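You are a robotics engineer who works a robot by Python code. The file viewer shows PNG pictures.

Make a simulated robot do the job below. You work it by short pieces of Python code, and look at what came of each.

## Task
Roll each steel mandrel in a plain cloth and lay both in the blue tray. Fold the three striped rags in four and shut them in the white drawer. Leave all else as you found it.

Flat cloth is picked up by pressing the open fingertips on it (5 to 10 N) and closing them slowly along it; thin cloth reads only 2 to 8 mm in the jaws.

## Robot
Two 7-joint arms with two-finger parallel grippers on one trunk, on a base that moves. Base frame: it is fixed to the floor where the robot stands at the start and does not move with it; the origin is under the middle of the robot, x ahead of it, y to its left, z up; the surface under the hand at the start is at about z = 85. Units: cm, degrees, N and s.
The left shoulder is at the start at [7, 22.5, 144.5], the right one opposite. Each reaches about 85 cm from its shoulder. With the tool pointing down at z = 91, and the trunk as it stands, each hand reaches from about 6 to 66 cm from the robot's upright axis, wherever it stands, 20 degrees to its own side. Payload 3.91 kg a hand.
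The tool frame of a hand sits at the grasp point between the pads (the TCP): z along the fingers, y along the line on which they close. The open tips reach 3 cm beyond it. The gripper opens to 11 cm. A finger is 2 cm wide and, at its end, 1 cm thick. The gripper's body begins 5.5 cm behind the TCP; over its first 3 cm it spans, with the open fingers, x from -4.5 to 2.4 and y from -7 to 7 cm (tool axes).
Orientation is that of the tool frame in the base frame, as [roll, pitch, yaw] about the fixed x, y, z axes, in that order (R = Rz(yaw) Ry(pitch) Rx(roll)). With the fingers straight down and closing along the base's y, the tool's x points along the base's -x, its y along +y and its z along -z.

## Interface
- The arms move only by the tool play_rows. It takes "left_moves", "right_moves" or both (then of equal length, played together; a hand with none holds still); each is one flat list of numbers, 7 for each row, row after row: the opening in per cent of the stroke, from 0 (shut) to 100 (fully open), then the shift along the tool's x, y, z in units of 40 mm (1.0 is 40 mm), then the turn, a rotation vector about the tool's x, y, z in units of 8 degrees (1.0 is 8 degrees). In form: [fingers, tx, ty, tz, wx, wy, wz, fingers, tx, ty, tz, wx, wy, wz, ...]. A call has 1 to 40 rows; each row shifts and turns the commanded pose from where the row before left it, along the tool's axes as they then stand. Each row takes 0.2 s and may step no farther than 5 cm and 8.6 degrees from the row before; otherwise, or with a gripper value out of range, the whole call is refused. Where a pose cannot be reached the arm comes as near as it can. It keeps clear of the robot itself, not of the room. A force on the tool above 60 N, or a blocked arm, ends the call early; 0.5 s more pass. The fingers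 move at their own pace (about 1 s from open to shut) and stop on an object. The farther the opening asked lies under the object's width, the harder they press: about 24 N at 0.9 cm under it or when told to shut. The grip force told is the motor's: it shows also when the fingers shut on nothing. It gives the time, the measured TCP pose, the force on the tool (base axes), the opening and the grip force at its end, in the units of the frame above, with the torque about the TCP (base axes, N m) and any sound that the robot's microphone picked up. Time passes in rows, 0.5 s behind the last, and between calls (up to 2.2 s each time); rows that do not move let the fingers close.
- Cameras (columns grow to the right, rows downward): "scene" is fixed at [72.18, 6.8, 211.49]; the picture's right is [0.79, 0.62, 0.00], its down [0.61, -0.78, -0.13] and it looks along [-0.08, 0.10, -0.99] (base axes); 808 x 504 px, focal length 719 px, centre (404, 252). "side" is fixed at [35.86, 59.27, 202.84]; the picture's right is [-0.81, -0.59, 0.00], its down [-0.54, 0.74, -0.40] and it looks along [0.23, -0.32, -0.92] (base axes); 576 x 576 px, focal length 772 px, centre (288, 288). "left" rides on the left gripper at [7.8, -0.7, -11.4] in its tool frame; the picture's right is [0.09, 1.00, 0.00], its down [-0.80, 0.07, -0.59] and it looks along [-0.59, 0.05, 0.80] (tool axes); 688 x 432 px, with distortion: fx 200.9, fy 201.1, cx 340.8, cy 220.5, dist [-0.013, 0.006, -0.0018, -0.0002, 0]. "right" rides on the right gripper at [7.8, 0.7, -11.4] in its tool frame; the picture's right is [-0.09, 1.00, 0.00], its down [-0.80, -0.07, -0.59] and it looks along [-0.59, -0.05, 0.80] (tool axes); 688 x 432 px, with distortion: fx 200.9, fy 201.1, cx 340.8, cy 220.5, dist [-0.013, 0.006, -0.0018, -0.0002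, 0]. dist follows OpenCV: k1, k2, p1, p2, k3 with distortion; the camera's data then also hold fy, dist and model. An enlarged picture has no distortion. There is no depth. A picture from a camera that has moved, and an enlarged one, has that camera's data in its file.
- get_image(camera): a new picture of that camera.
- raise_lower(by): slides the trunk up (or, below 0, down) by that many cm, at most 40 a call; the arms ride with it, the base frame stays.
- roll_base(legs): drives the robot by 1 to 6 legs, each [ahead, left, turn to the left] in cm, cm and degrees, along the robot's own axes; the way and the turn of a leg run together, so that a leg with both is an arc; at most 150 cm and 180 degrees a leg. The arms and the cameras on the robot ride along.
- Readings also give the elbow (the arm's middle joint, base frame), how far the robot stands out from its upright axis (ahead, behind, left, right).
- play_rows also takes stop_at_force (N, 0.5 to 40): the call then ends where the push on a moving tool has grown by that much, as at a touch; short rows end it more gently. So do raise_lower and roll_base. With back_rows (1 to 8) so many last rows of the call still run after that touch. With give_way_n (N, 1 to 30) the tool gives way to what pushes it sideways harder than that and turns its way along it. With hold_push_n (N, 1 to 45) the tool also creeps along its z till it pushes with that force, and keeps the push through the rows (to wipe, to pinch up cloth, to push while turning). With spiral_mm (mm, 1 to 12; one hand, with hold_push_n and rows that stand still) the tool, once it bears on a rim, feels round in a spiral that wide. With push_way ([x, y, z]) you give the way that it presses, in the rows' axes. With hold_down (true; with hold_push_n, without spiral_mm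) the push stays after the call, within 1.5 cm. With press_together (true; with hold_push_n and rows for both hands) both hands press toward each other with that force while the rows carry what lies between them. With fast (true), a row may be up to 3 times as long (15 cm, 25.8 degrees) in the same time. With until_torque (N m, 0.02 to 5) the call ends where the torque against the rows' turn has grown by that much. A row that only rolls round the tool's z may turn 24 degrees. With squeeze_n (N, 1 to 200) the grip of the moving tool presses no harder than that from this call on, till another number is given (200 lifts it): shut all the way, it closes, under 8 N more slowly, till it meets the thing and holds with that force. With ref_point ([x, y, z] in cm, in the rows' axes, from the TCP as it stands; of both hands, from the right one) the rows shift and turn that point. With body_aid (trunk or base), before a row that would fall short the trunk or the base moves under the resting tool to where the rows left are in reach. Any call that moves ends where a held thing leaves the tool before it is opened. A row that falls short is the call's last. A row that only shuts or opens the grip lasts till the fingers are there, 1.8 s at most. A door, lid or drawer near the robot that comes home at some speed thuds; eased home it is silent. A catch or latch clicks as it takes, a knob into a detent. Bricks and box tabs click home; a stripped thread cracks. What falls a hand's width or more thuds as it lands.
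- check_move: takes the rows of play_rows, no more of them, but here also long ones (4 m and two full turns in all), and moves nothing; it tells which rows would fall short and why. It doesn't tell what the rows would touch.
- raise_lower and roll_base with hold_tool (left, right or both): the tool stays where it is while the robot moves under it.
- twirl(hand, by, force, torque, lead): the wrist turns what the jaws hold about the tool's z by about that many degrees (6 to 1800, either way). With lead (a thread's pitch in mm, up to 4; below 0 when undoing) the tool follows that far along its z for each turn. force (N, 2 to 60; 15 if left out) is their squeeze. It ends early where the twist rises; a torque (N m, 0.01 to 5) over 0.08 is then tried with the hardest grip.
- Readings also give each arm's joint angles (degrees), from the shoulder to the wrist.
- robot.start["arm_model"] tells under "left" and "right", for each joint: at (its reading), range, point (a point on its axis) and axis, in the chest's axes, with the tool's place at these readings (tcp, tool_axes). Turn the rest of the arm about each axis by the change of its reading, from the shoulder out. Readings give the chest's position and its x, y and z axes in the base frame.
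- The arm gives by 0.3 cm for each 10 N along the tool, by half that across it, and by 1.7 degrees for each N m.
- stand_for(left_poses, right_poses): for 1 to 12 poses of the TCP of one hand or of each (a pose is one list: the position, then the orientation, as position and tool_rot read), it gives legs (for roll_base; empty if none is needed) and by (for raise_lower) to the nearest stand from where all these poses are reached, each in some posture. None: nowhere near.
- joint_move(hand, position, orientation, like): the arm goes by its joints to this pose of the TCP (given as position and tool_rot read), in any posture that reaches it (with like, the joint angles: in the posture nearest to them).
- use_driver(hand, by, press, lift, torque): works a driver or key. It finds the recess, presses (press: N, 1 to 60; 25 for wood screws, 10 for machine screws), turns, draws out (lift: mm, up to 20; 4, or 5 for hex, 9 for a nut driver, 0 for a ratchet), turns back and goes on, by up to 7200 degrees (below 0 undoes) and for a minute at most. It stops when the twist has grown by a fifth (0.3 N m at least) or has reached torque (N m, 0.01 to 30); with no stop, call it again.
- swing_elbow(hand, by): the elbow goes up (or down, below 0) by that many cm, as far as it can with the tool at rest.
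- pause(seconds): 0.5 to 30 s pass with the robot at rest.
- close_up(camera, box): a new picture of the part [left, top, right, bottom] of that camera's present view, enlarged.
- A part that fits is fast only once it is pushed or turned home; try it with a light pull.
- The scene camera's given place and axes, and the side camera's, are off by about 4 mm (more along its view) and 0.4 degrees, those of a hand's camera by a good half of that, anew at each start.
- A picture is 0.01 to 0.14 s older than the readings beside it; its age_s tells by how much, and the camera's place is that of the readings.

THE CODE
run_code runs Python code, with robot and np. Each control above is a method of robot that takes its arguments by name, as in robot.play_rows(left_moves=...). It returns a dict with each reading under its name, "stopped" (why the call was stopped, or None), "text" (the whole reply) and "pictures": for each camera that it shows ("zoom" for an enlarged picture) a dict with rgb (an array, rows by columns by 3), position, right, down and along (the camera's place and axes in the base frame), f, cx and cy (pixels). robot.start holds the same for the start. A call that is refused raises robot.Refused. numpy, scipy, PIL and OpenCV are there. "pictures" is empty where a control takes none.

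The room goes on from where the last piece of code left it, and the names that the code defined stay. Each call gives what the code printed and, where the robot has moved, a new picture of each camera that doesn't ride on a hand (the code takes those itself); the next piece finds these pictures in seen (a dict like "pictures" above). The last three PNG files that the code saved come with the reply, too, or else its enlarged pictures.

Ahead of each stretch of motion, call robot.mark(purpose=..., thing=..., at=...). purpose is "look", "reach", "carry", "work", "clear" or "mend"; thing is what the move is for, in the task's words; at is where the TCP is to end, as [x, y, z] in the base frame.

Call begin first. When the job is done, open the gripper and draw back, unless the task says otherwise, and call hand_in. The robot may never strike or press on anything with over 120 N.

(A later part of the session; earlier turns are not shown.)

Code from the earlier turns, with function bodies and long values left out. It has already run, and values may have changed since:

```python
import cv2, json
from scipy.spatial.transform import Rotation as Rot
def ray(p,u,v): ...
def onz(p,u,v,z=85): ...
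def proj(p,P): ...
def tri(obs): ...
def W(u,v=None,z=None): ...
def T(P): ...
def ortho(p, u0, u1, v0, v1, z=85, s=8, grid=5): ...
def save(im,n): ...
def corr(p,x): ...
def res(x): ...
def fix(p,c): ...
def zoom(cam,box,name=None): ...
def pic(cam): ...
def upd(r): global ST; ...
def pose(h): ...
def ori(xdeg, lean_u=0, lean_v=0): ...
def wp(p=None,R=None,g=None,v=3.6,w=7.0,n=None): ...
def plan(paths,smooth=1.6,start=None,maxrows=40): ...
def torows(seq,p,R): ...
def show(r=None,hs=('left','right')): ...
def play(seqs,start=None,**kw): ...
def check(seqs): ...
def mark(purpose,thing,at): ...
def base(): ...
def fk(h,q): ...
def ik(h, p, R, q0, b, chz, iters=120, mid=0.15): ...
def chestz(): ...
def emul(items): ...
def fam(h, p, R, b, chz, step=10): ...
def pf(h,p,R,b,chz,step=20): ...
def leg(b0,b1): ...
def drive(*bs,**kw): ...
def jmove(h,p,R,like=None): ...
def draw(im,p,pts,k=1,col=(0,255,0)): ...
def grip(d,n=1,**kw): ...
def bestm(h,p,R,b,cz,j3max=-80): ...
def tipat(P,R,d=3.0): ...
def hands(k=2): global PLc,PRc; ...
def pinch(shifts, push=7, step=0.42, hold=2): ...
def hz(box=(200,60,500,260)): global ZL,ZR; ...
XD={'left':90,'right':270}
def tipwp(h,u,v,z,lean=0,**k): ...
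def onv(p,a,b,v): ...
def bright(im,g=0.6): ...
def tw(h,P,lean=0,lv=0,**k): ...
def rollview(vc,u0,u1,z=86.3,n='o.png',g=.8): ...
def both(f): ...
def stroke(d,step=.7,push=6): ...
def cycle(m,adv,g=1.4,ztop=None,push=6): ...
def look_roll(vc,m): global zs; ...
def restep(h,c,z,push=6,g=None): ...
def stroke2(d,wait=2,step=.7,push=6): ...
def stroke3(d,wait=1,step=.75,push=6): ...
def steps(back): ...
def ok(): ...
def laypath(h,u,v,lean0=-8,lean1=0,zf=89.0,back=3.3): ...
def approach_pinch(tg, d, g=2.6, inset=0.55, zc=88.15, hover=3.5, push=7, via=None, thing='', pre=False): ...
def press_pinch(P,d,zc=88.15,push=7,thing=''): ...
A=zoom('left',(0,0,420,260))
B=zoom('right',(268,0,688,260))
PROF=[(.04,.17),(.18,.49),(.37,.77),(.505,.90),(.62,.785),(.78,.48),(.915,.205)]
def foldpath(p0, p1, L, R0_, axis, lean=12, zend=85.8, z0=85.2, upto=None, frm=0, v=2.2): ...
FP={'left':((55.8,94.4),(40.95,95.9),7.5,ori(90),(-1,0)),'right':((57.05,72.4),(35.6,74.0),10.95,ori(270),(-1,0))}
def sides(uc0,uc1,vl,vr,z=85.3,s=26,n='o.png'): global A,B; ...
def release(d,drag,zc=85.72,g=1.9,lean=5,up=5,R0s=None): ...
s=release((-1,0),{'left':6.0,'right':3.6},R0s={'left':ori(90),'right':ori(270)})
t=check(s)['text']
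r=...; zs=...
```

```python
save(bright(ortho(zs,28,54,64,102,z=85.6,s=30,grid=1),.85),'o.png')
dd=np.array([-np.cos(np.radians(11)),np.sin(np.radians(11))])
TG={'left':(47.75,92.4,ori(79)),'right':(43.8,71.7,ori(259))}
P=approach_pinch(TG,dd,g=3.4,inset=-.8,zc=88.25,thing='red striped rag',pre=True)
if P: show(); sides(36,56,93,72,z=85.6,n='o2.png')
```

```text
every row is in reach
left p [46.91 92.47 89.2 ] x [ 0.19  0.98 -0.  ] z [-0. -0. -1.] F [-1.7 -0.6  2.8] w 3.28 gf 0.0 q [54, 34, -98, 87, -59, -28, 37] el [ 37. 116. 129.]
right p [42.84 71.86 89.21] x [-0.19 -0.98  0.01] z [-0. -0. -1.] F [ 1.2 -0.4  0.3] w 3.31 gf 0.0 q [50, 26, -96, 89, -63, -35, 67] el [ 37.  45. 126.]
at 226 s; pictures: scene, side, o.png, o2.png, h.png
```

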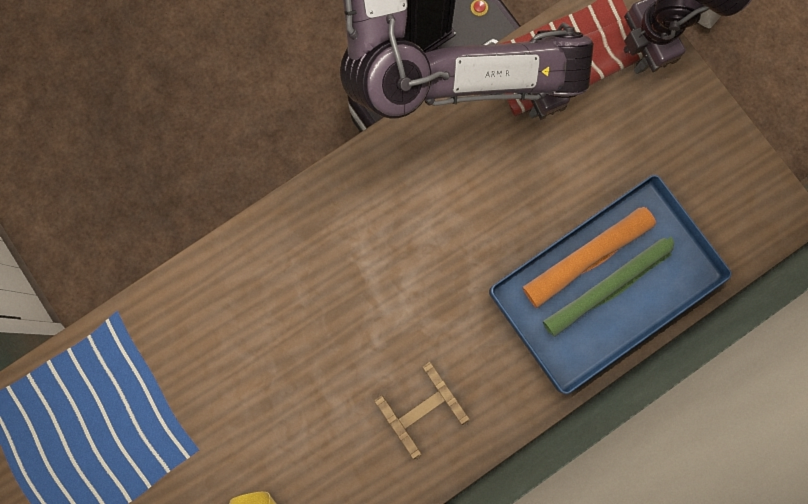

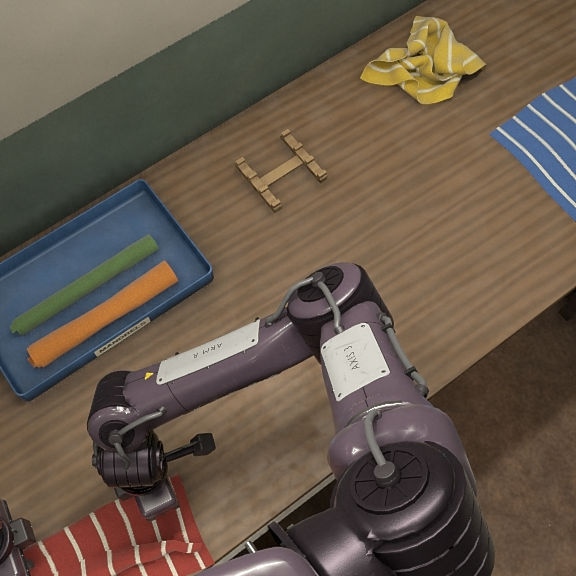

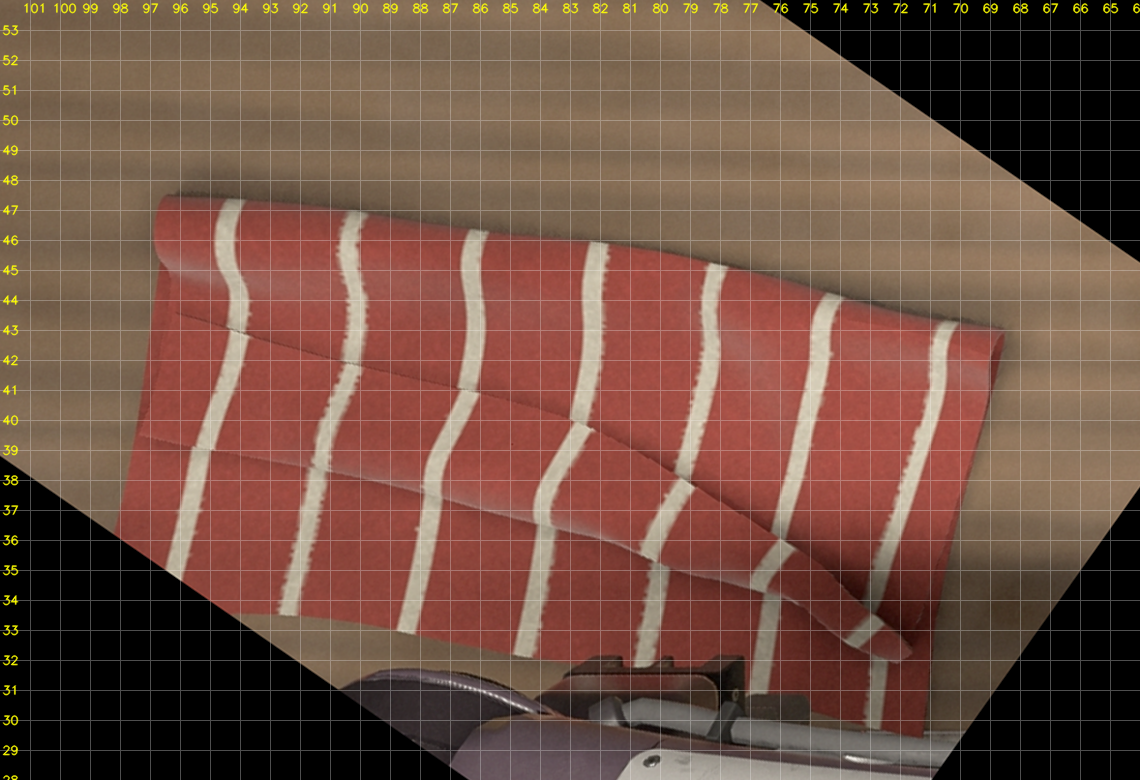

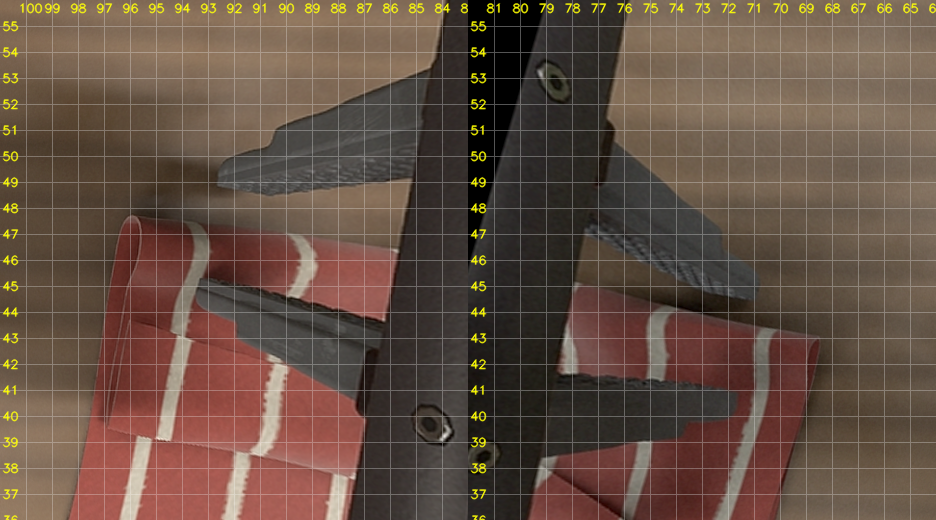

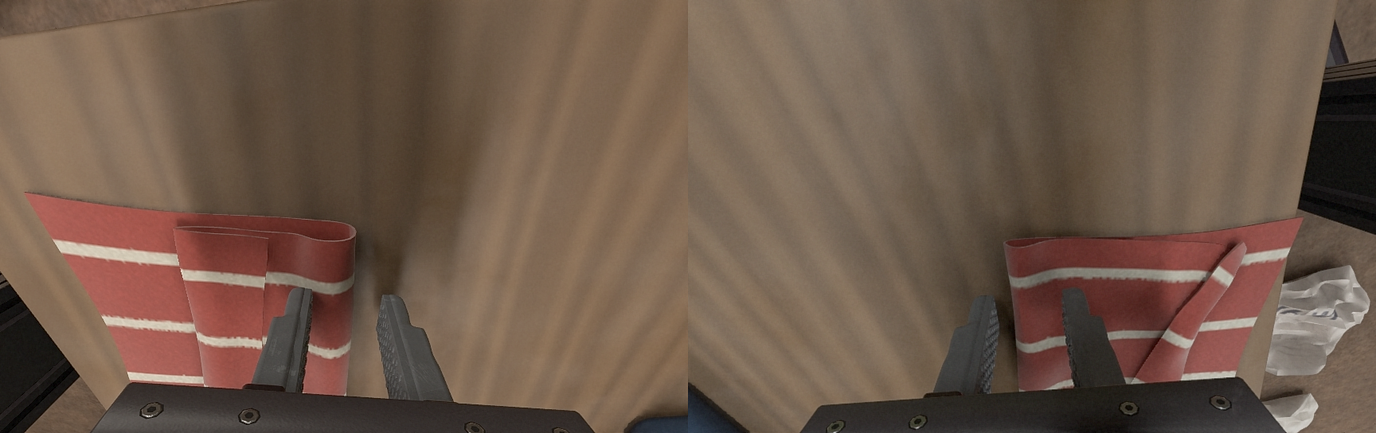

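```python
def press_pinch(P,d,zc=88.15,push=7,thing='',shift=0.0):
    d=np.array([d[0],d[1],0.]); h0=list(P)[-1]; mark('work',thing,P[h0]*[1,1,0]+d*shift+[0,0,zc])
    n=2 if pose(h0)[0][2]>zc+.6 else 1
    r=play(plan({h:[wp(P[h]*[1,1,0]+[0,0,zc],n=n),wp(n=3)] for h in P},smooth=.01),hold_push_n=push); show(r,list(P))
    r=pinch({h:d*shift for h in P},push=push); show(r,list(P)); return r
P={'left':np.array([46.5,92.5,0]),'right':np.array([42.6,71.9,0])}
press_pinch(P,dd,zc=88.25,thing='red striped rag',shift=.4); hz((260,80,440,230))
```

```text
left p [46.45 92.47 88.27] x [ 0.19  0.98 -0.  ] z [-0. -0. -1.] F [-0.3 -0.7  5.8] w 3.28 gf 0.0 q [53, 33, -98, 86, -57, -28, 36] el [ 37. 116. 128.]
right p [42.73 71.89 88.2 ] x [-0.19 -0.98  0.01] z [-0. -0. -1.] F [ 1.6 -3.2  6.3] w 3.28 gf 0.1 q [49, 25, -97, 87, -61, -35, 66] el [ 37.  46. 126.]
   left_mean force [-0.65, -0.78, 3.78]
   right_mean force [0.88, -2.54, 7.82]
   left joints allow a turn about the tool's z of [230.0, -300.0]
   right joints allow a turn about the tool's z of [270.0, -270.0]
left p [46.21 92.45 88.27] x [ 0.19  0.98 -0.  ] z [-0. -0. -1.] F [ 2.3 -0.9  6.7] w 0.23 gf 24.0 q [53, 33, -98, 87, -57, -29, 36] el [ 36. 116. 128.]
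right p [42.41 72.05 88.21] x [-0.19 -0.98 -0.  ] z [-0.  0. -1.] F [ 2.7 -0.1  6.9] w 0.49 gf 3.8 q [48, 26, -96, 88, -61, -36, 66] el [ 36.  45. 126.]
   left joints allow a turn about the tool's z of [230.0, -300.0]
   right joints allow a turn about the tool's z of [270.0, -270.0]
at 238 s; pictures: scene, side, h.png
```

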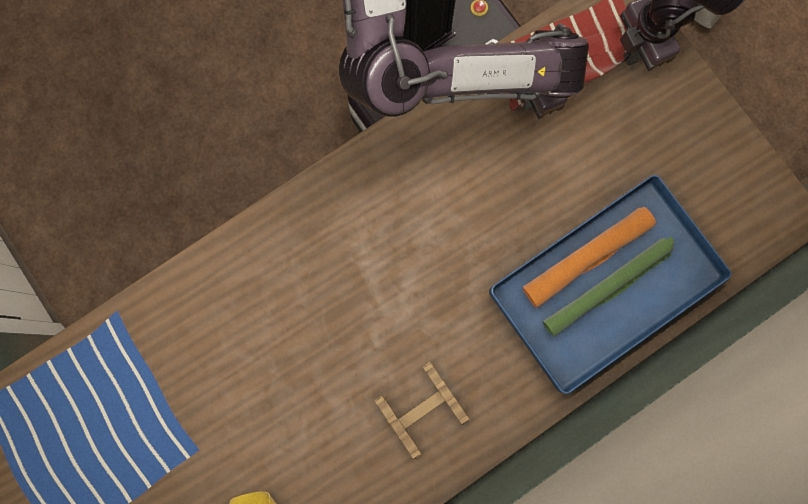

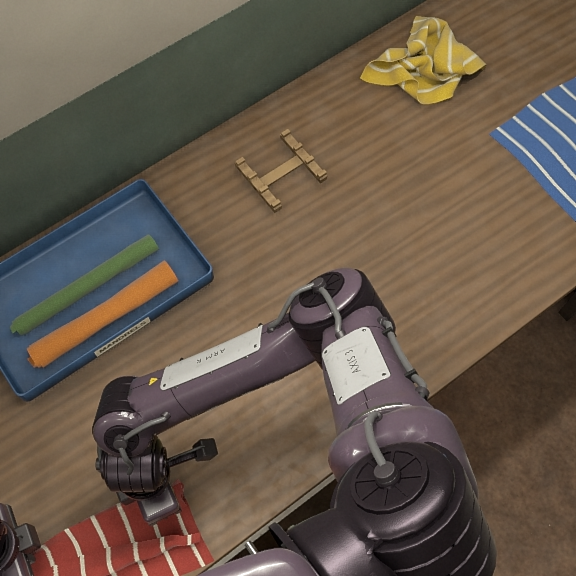

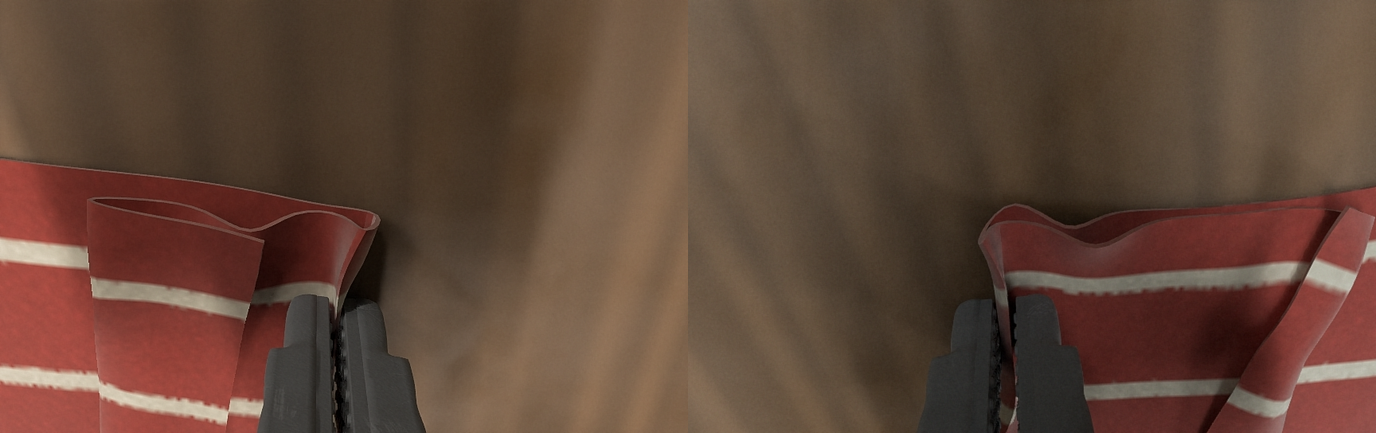

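```python
s=plan({'left':[wp((46.2,92.45,91),v=1.3),wp((48,92.3,98),ori(85),v=2.4),wp((51,92.3,103.5),ori(90),v=2.4)],
        'right':[wp((42.5,72.05,91),v=1.3),wp((46,71.7,98),ori(265),v=2.4),wp((51,71.6,103.5),ori(270),v=2.4)]})
t=check(s)['text']; print(t)
if t.startswith('every'):
    mark('mend','red striped rag',s['right'][-1][0]); r=play(s); show(r); hz((230,40,470,250))
    zs=zoom('scene',[520,0,760,190],'z1.png'); zd=zoom('side',[0,400,176,576],'z2.png')
```

```text
every row is in reach
left p [ 51.    92.4  103.29] x [0.01 1.   0.  ] z [-0.  0. -1.] F [-0.7  0.2  0.8] w 0.23 gf 23.4 q [76, 36, -100, 101, -74, -15, 63] el [ 40. 118. 138.]
right p [ 50.97  71.52 103.16] x [ 0. -1.  0.] z [-0.01 -0.   -1.  ] F [ 0.4 -0.4 -0.6] w 0.23 gf 24.6 q [79, 25, -105, 97, -72, -12, 71] el [ 43.  45. 139.]
   left joints allow a turn about the tool's z of [250.0, -110.0]
   right joints allow a turn about the tool's z of [100.0, -260.0]
at 243 s; pictures: scene, side, h.png, z1.png, z2.png
```

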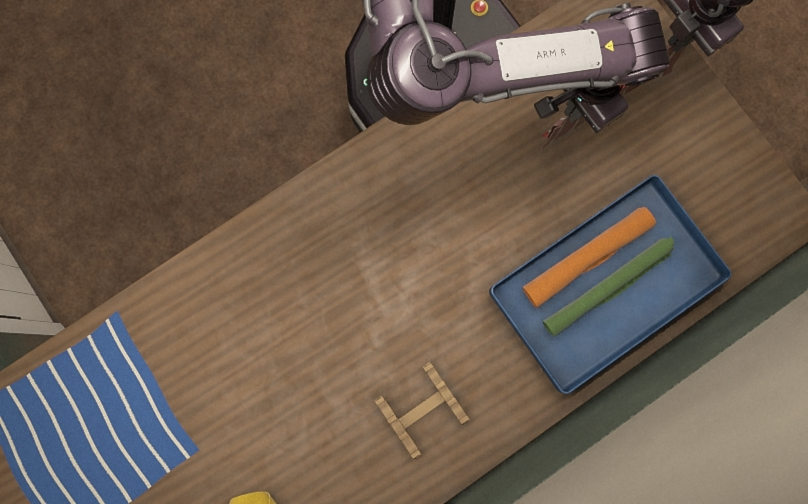

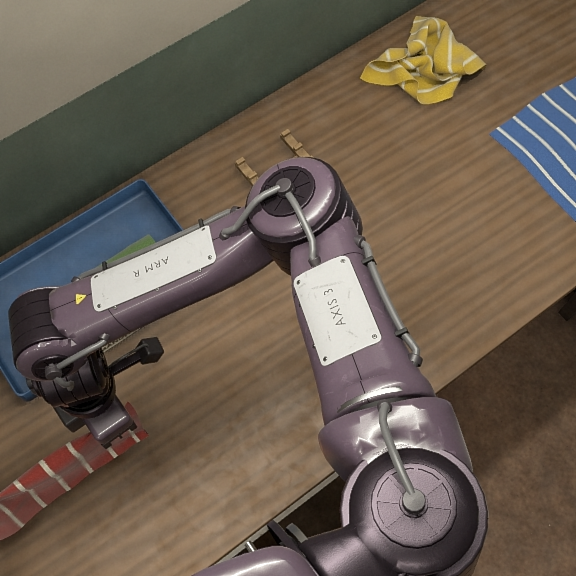

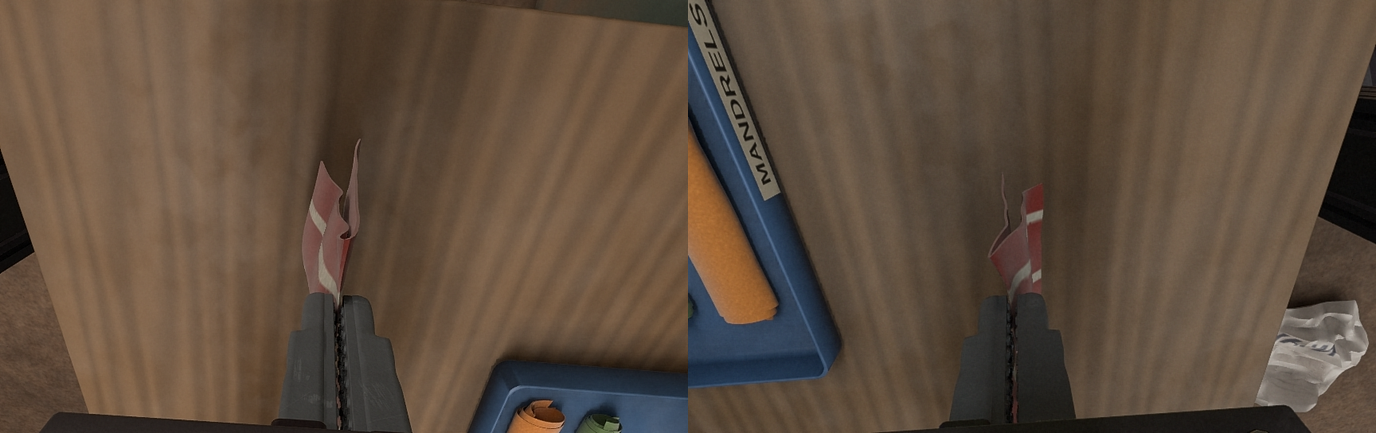

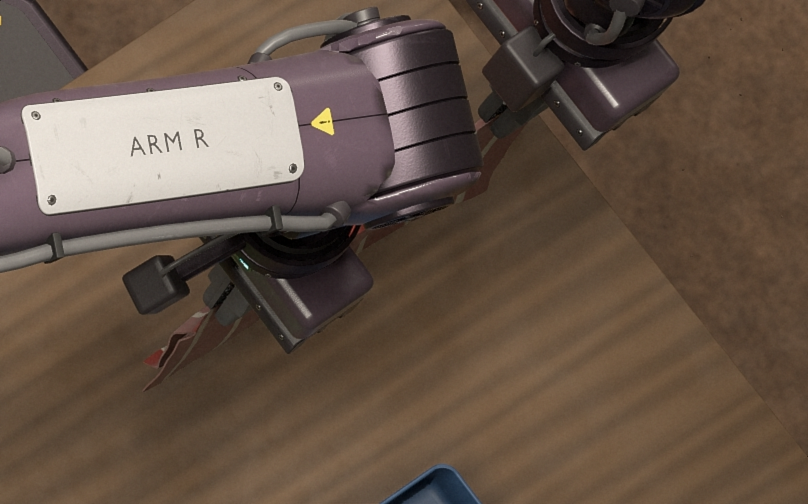

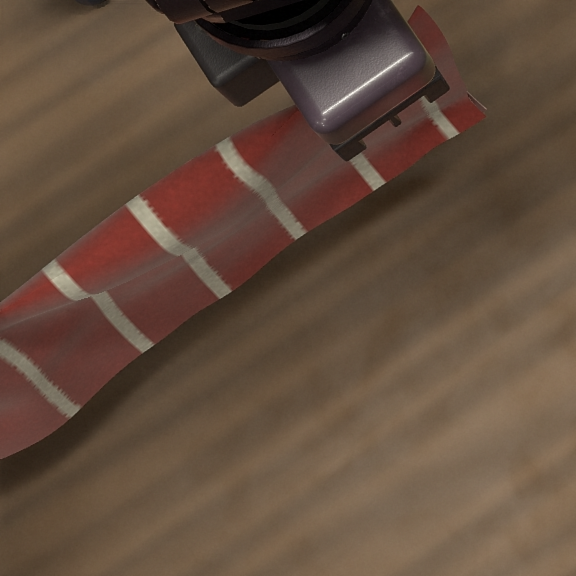

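```python
def leanR(R0_,d,a):
    return Rot.from_rotvec(np.cross([0,0,1],[d[0],d[1],0.])*np.radians(a))*R0_
def laydown(end,d,R0_,length=12.5,zs_=85.2,lean=35,drag=1.5,zend=1.2):
    # fingertips end at `end` (u,v), zend over the surface zs_, travelling along d
    d3=np.array([d[0],d[1],0.]); E=np.array([end[0],end[1],zs_+zend]); h=length-zend; out=[]
    for back,up,a,v in [(h+drag,h+.3,5,2.2),(.5*(h+drag),.5*h,lean*.6,2.0),(1.5,1.0,lean,1.8),(0,0,lean,1.0)]:
        R=leanR(R0_,d,a); out.append(wp(tipat(E-d3*back+[0,0,up],R),R,v=v))
    return out
def letgo(h,d,R0_,g=1.7,up=5,fw=2.6,lean=20):
    d3=np.array([d[0],d[1],0.]); p,R=pose(h); tip=p+3*R.as_matrix()[:,2]; R1=leanR(R0_,d,lean)
    return [wp(tipat(tip+d3*.5+[0,0,.1],R),R,g=1.2,n=2),wp(tipat(tip+d3*1.2+[0,0,.3],R),R,g=g,n=2),wp(tipat(tip+d3*fw+[0,0,2.2],R),R,v=1.1),wp(tipat(tip+d3*(fw+.6)+[0,0,up],R1),R1,v=2)]
s=plan({'left':laydown((36.5,92.35),(-1,0),ori(90)),'right':laydown((36.5,71.6),(-1,0),ori(270))},smooth=1.3); t=check(s)['text']; print(t)
if t.startswith('every'):
    mark('work','red striped rag',s['right'][-1][0]); r=play(s); show(r); sides(28,54,93,72); zs=zoom('scene',[490,0,690,140],'z1.png')
```

```text
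every row is in reach
left p [34.79 92.27 88.77] x [-0.  1.  0.] z [ 0.58  0.   -0.82] F [0.  0.2 2.8] w 0.23 gf 23.7 q [51, 29, -147, 106, 46, -70, 5] el [ 36. 115. 127.]
right p [34.82 71.54 88.81] x [ 0. -1.  0.] z [ 0.58 -0.   -0.82] F [-0.6  0.7  0.9] w 0.23 gf 23.9 q [60, 12, -141, 104, -29, -76, 78] el [ 41.  52. 128.]
   left joints allow a turn about the tool's z of [180.0, -270.0]
   right joints allow a turn about the tool's z of [270.0, -290.0]
at 246 s; pictures: scene, side, o.png, h.png, z1.png
```

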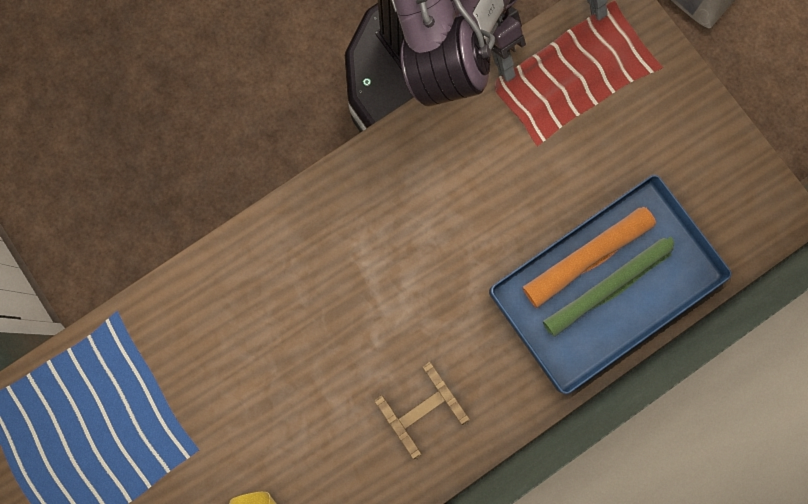

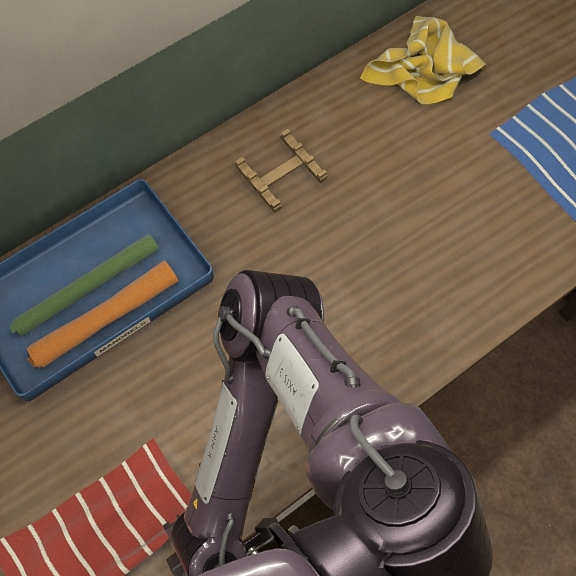

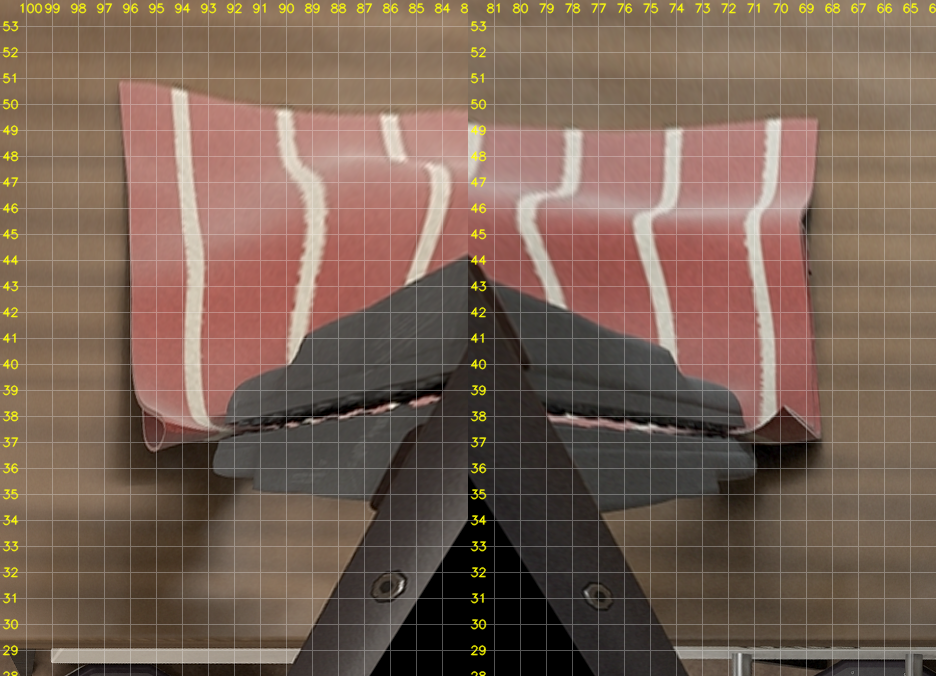

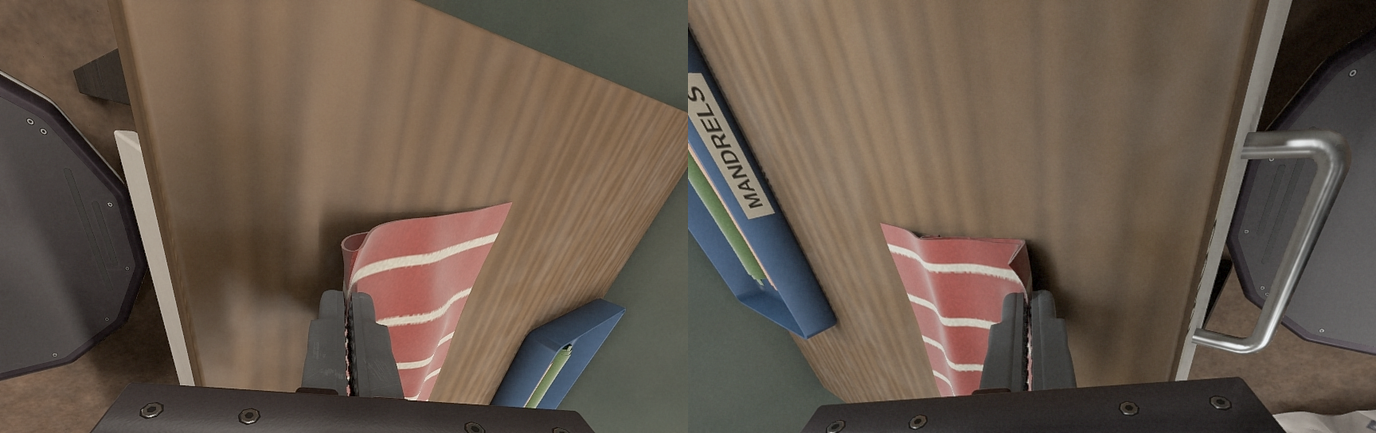

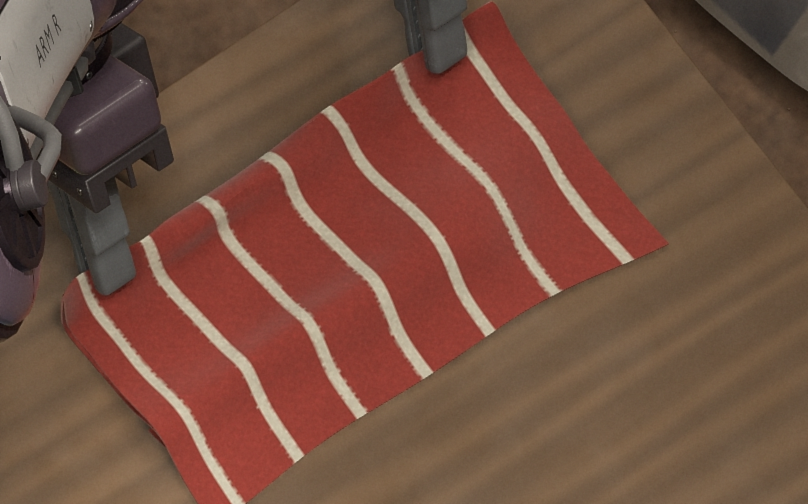

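```python
a=zoom('right',(240,115,350,190)); b=zoom('left',(335,105,465,190)); save(bright(np.hstack([b['rgb'],a['rgb']]),.7),'h.png')
zd=zoom('side',[130,430,210,520]); zs=zoom('scene',[490,70,570,150]); save(bright(zd['rgb'],.7),'z1.png'); save(bright(zs['rgb'],.7),'z2.png')
```

```text
at 246 s; pictures: h.png, z1.png, z2.png
```

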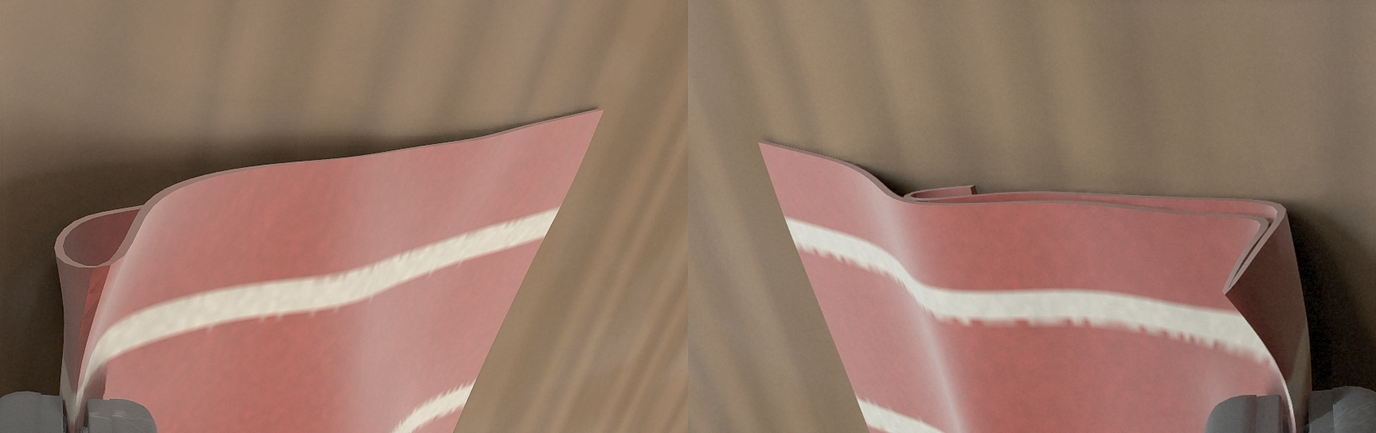

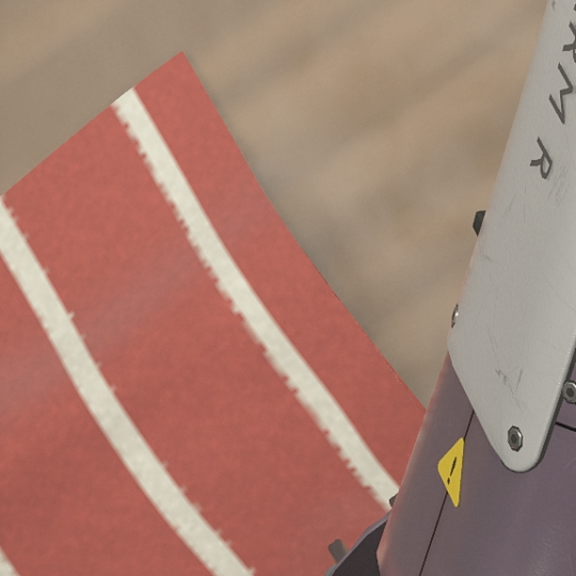

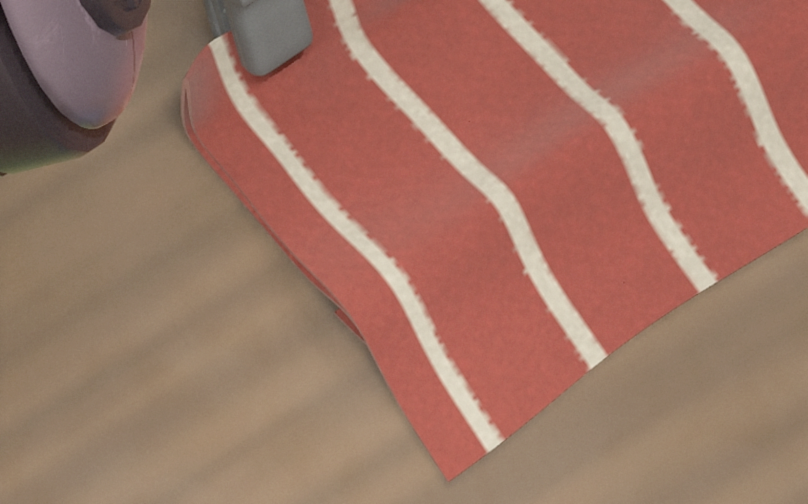

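```python
VV={'left':92.35,'right':71.6}
s=plan(both(lambda h:[tw(h,(36.3,VV[h],90),-25,v=2),tw(h,(33.3,VV[h],100.6),0,v=2.4),wp(n=2)]+laydown((47.3,VV[h]),(1,0),ori(XD[h]),lean=24,drag=1.6)),smooth=1.3)
t=check(s)['text']; print(t,len(s['left']))
if t.startswith('every'):
    mark('mend','red striped rag',s['right'][-1][0]); r=play(s); show(r); sides(28,54,93,72); zs=zoom('scene',[470,0,690,150],'z1.png')
```

```text
every row is in reach 22
left p [48.45 92.47 89.21] x [-0.  1.  0.] z [-0.41  0.   -0.91] F [-0.8 -1.3  1.2] w 0.23 gf 24.6 q [63, 16, -108, 58, -72, 7, 44] el [ 42. 108. 131.]
right p [48.48 71.56 89.25] x [-0.   -1.   -0.01] z [-0.4   0.01 -0.92] F [ 0.2 -3.5  1.6] w 0.23 gf 24.3 q [65, 7, -115, 54, -68, 13, 50] el [ 43.  55. 131.]
   left joints allow a turn about the tool's z of [240.0, -140.0]
   right joints allow a turn about the tool's z of [130.0, -240.0]
at 252 s; pictures: scene, side, o.png, h.png, z1.png
```

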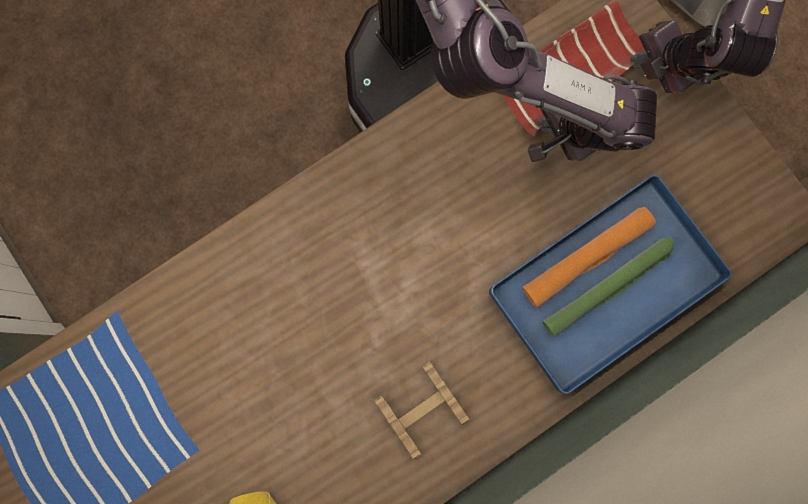

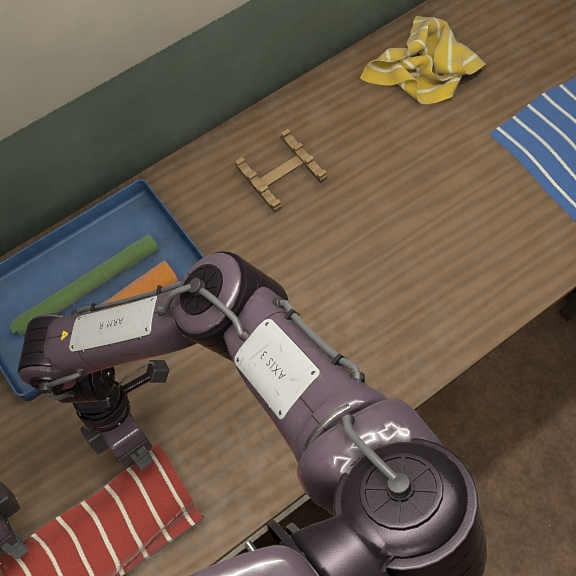

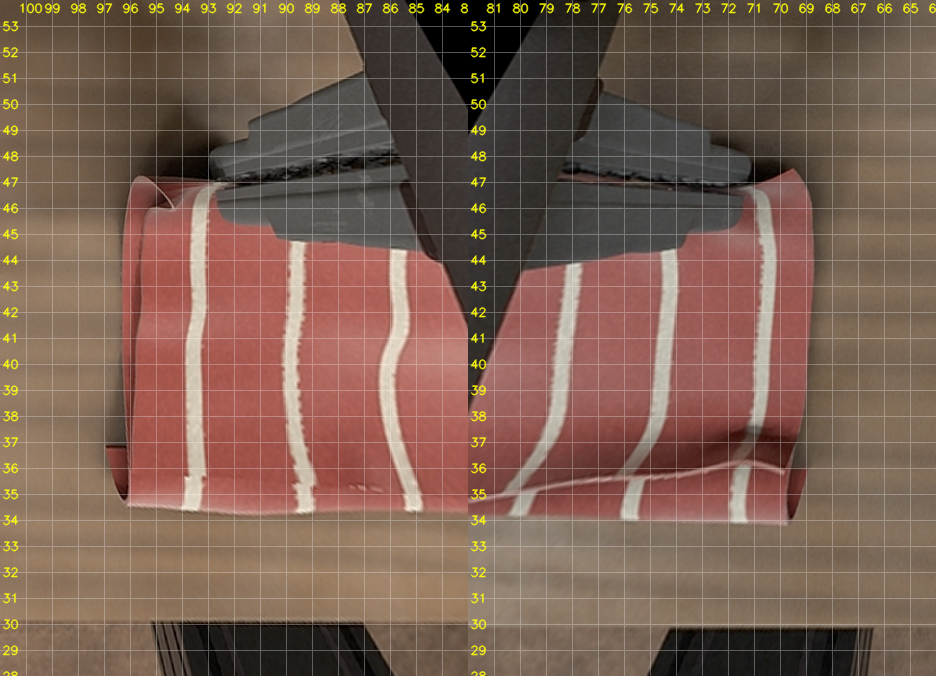

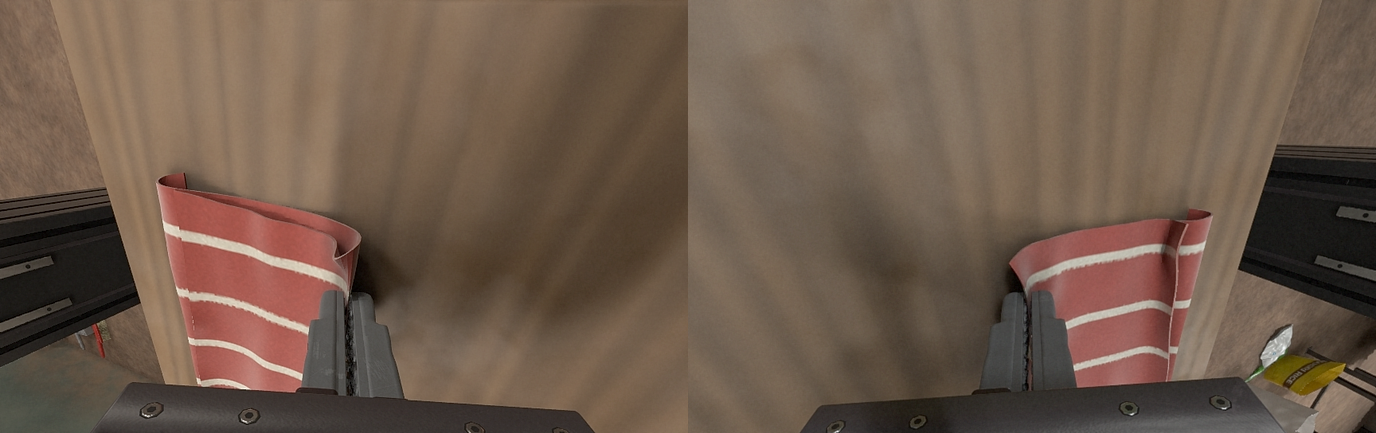

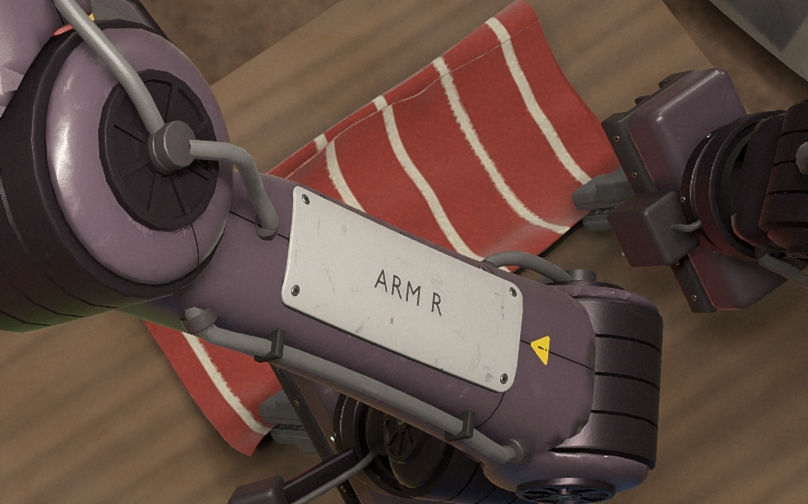

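```python
S=pic('side'); C=pic('scene')
save(np.hstack([cv2.resize(S['rgb'],(808,808)),np.vstack([C['rgb'],np.zeros((304,808,3),np.uint8)])]),'a.png')
sides(28,54,92.5,71.5)
show()
```

```text
left p [48.45 92.47 89.21] x [-0.  1.  0.] z [-0.41  0.   -0.91] F [-0.8 -1.3  1.2] w 0.23 gf 24.6 q [63, 16, -108, 58, -72, 7, 44] el [ 42. 108. 131.]
right p [48.48 71.56 89.25] x [-0.   -1.   -0.01] z [-0.4   0.01 -0.92] F [ 0.2 -3.5  1.6] w 0.23 gf 24.3 q [65, 7, -115, 54, -68, 13, 50] el [ 43.  55. 131.]
at 252 s; pictures: a.png, o.png, h.png
```

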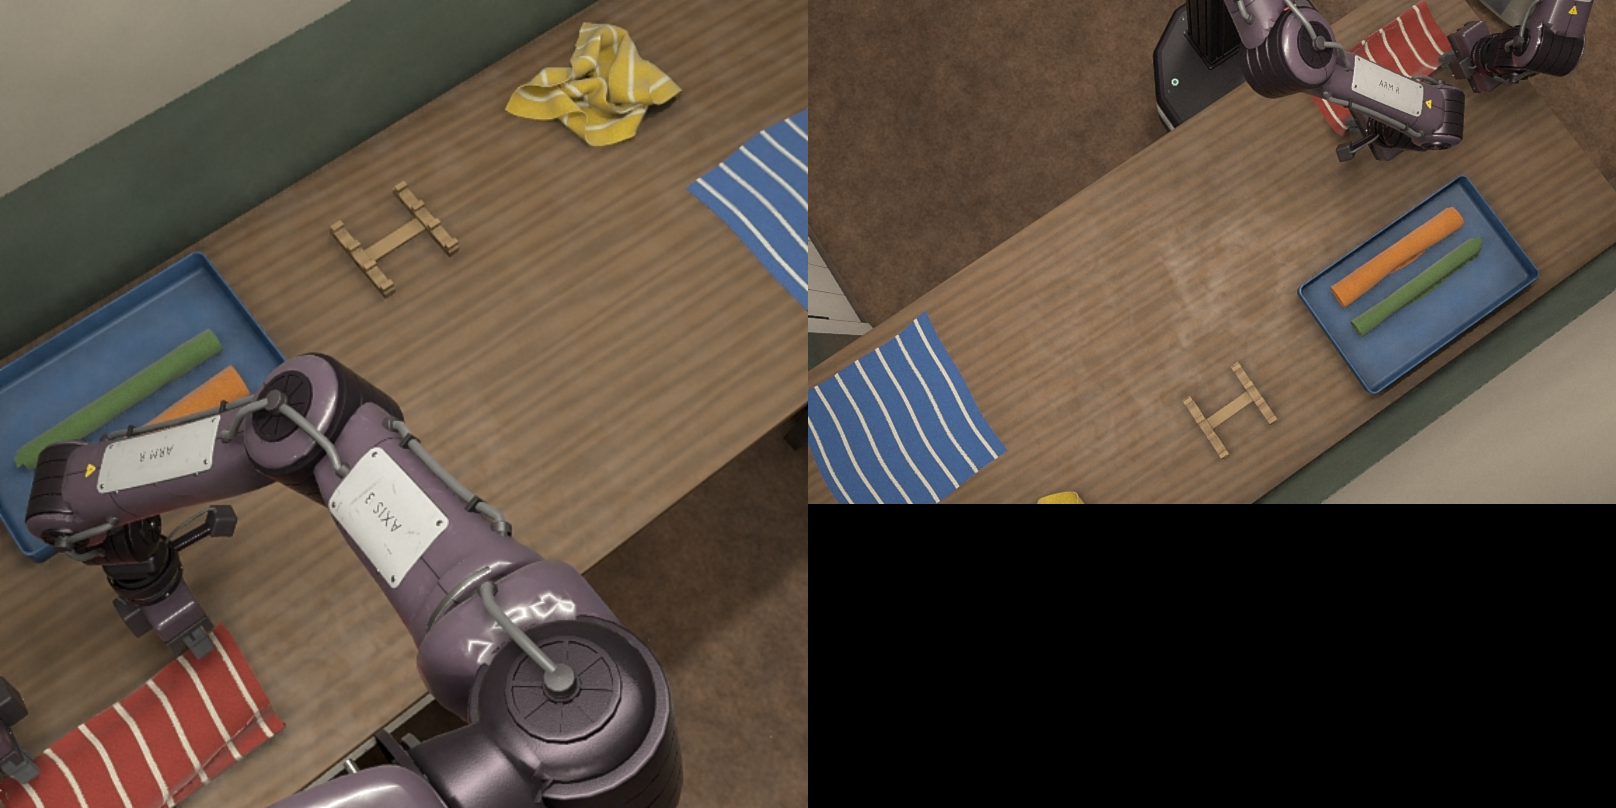

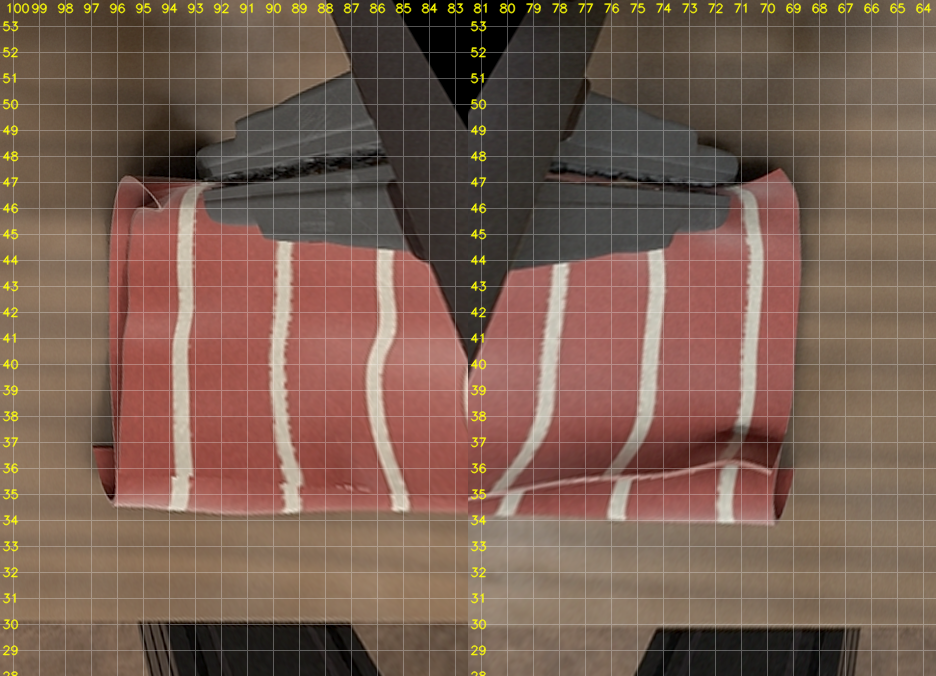

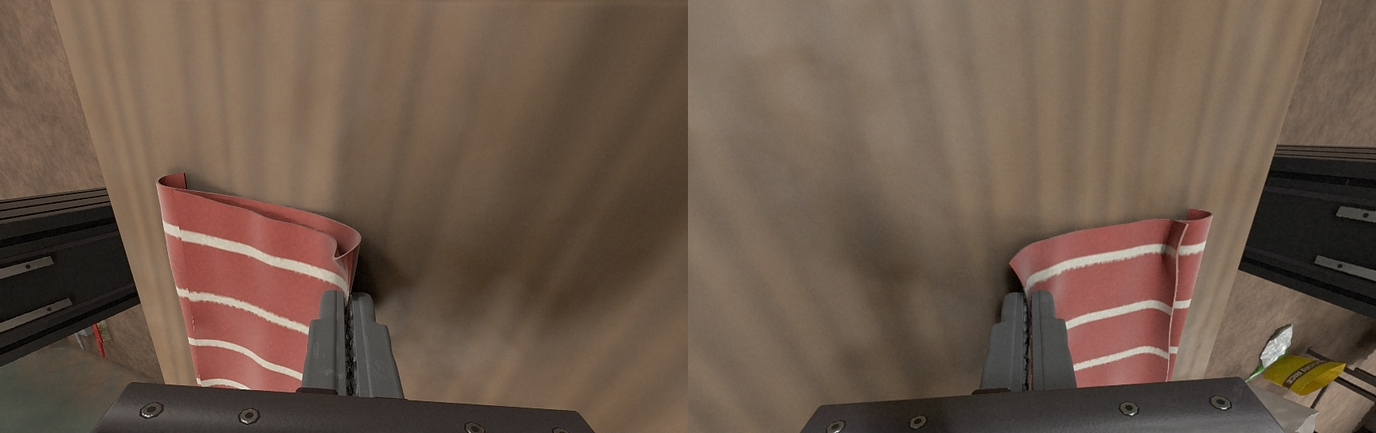

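```python
def pairR(h,ang,lv_,la=0):
    # ang: heading of the pair (0 = side by side, left hand at +v); lv_: V lean outward; la: lean along the heading
    Rz=Rot.from_euler('z',ang,degrees=True); s=1 if h=='left' else -1
    return Rz*Rot.from_rotvec([0,np.radians(la),0])*ori(XD[h],0,s*lv_)
def pairP(h,c,ang,sep,R):
    s=1 if h=='left' else -1; a=np.radians(ang)
    return tipat(np.array(c,float)+s*sep/2*np.array([-np.sin(a),np.cos(a),0]),R)
def pr(h,c,ang,sep,lv_,la=0,**k):
    R=pairR(h,ang,lv_,la); return wp(pairP(h,c,ang,sep,R),R,**k)
for ang in (90,-90,45):
  for sep,lv_ in ((9,8),(9,12),(9,16),(8,16)):
    s=plan(both(lambda h:[pr(h,(46,82,100),0,21,0),pr(h,(43,83,98),ang,15,lv_),pr(h,(42,83,85.2),ang,sep,lv_)]))
    print(ang,sep,lv_,check(s)['text'][:330])
```

```text
90 9 8 left hand would fall short: row 18 (row 18: joint 5, 7 at its end (1 is at the shoulder); short by 1.1 cm and 6.0 degrees; another posture of the arm reaches the last pose; with body_aid the robot looks for a place from which the rows are in reach)
90 9 12 left hand would fall short: row 17, 18 (row 17: joint 5, 7 at its end (1 is at the shoulder); short by 0.4 cm and 2.0 degrees; another posture of the arm reaches the last pose; with body_aid the robot looks for a place from which the rows are in reach)
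90 9 16 left hand would fall short: row 17, 18 (row 17: joint 5, 7 at its end (1 is at the shoulder); short by 0.6 cm and 3.0 degrees; another posture of the arm reaches the last pose; with body_aid the robot looks for a place from which the rows are in reach)
90 8 16 left hand would fall short: row 17, 18 (row 17: joint 5, 7 at its end (1 is at the shoulder); short by 0.6 cm and 3.0 degrees; another posture of the arm reaches the last pose; with body_aid the robot looks for a place from which the rows are in reach)
-90 9 8 right hand would fall short: row 17, 18 (row 17: joint 5, 7 at its end (1 is at the shoulder); short by 1.2 cm and 6.0 degrees; another posture of the arm reaches the last pose; with body_aid the robot looks for a place from which the rows are in reach)
-90 9 12 right hand would fall short: row 17, 18 (row 17: joint 5, 7 at its end (1 is at the shoulder); short by 1.1 cm and 6.0 degrees; another posture of the arm reaches the last pose; with body_aid the robot looks for a place from which the rows are in reach)
-90 9 16 right hand would fall short: row 16, 17, 18 (row 16: joint 5, 7 at its end (1 is at the shoulder); short by 0.5 cm and 3.0 degrees; another posture of the arm reaches the last pose; with body_aid the robot looks for a place from which the rows are in reach)
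-90 8 16 right hand would fall short: row 16, 17, 18 (row 16: joint 5, 7 at its end (1 is at the shoulder); short by 0.5 cm and 3.0 degrees; another posture of the arm reaches the last pose; with body_aid the robot looks for a place from which the rows are in reach)
45 9 8 every row is in reach
45 9 12 every row is in reach
45 9 16 every row is in reach
45 8 16 every row is in reach
at 252 s; pictures: scene, side
```

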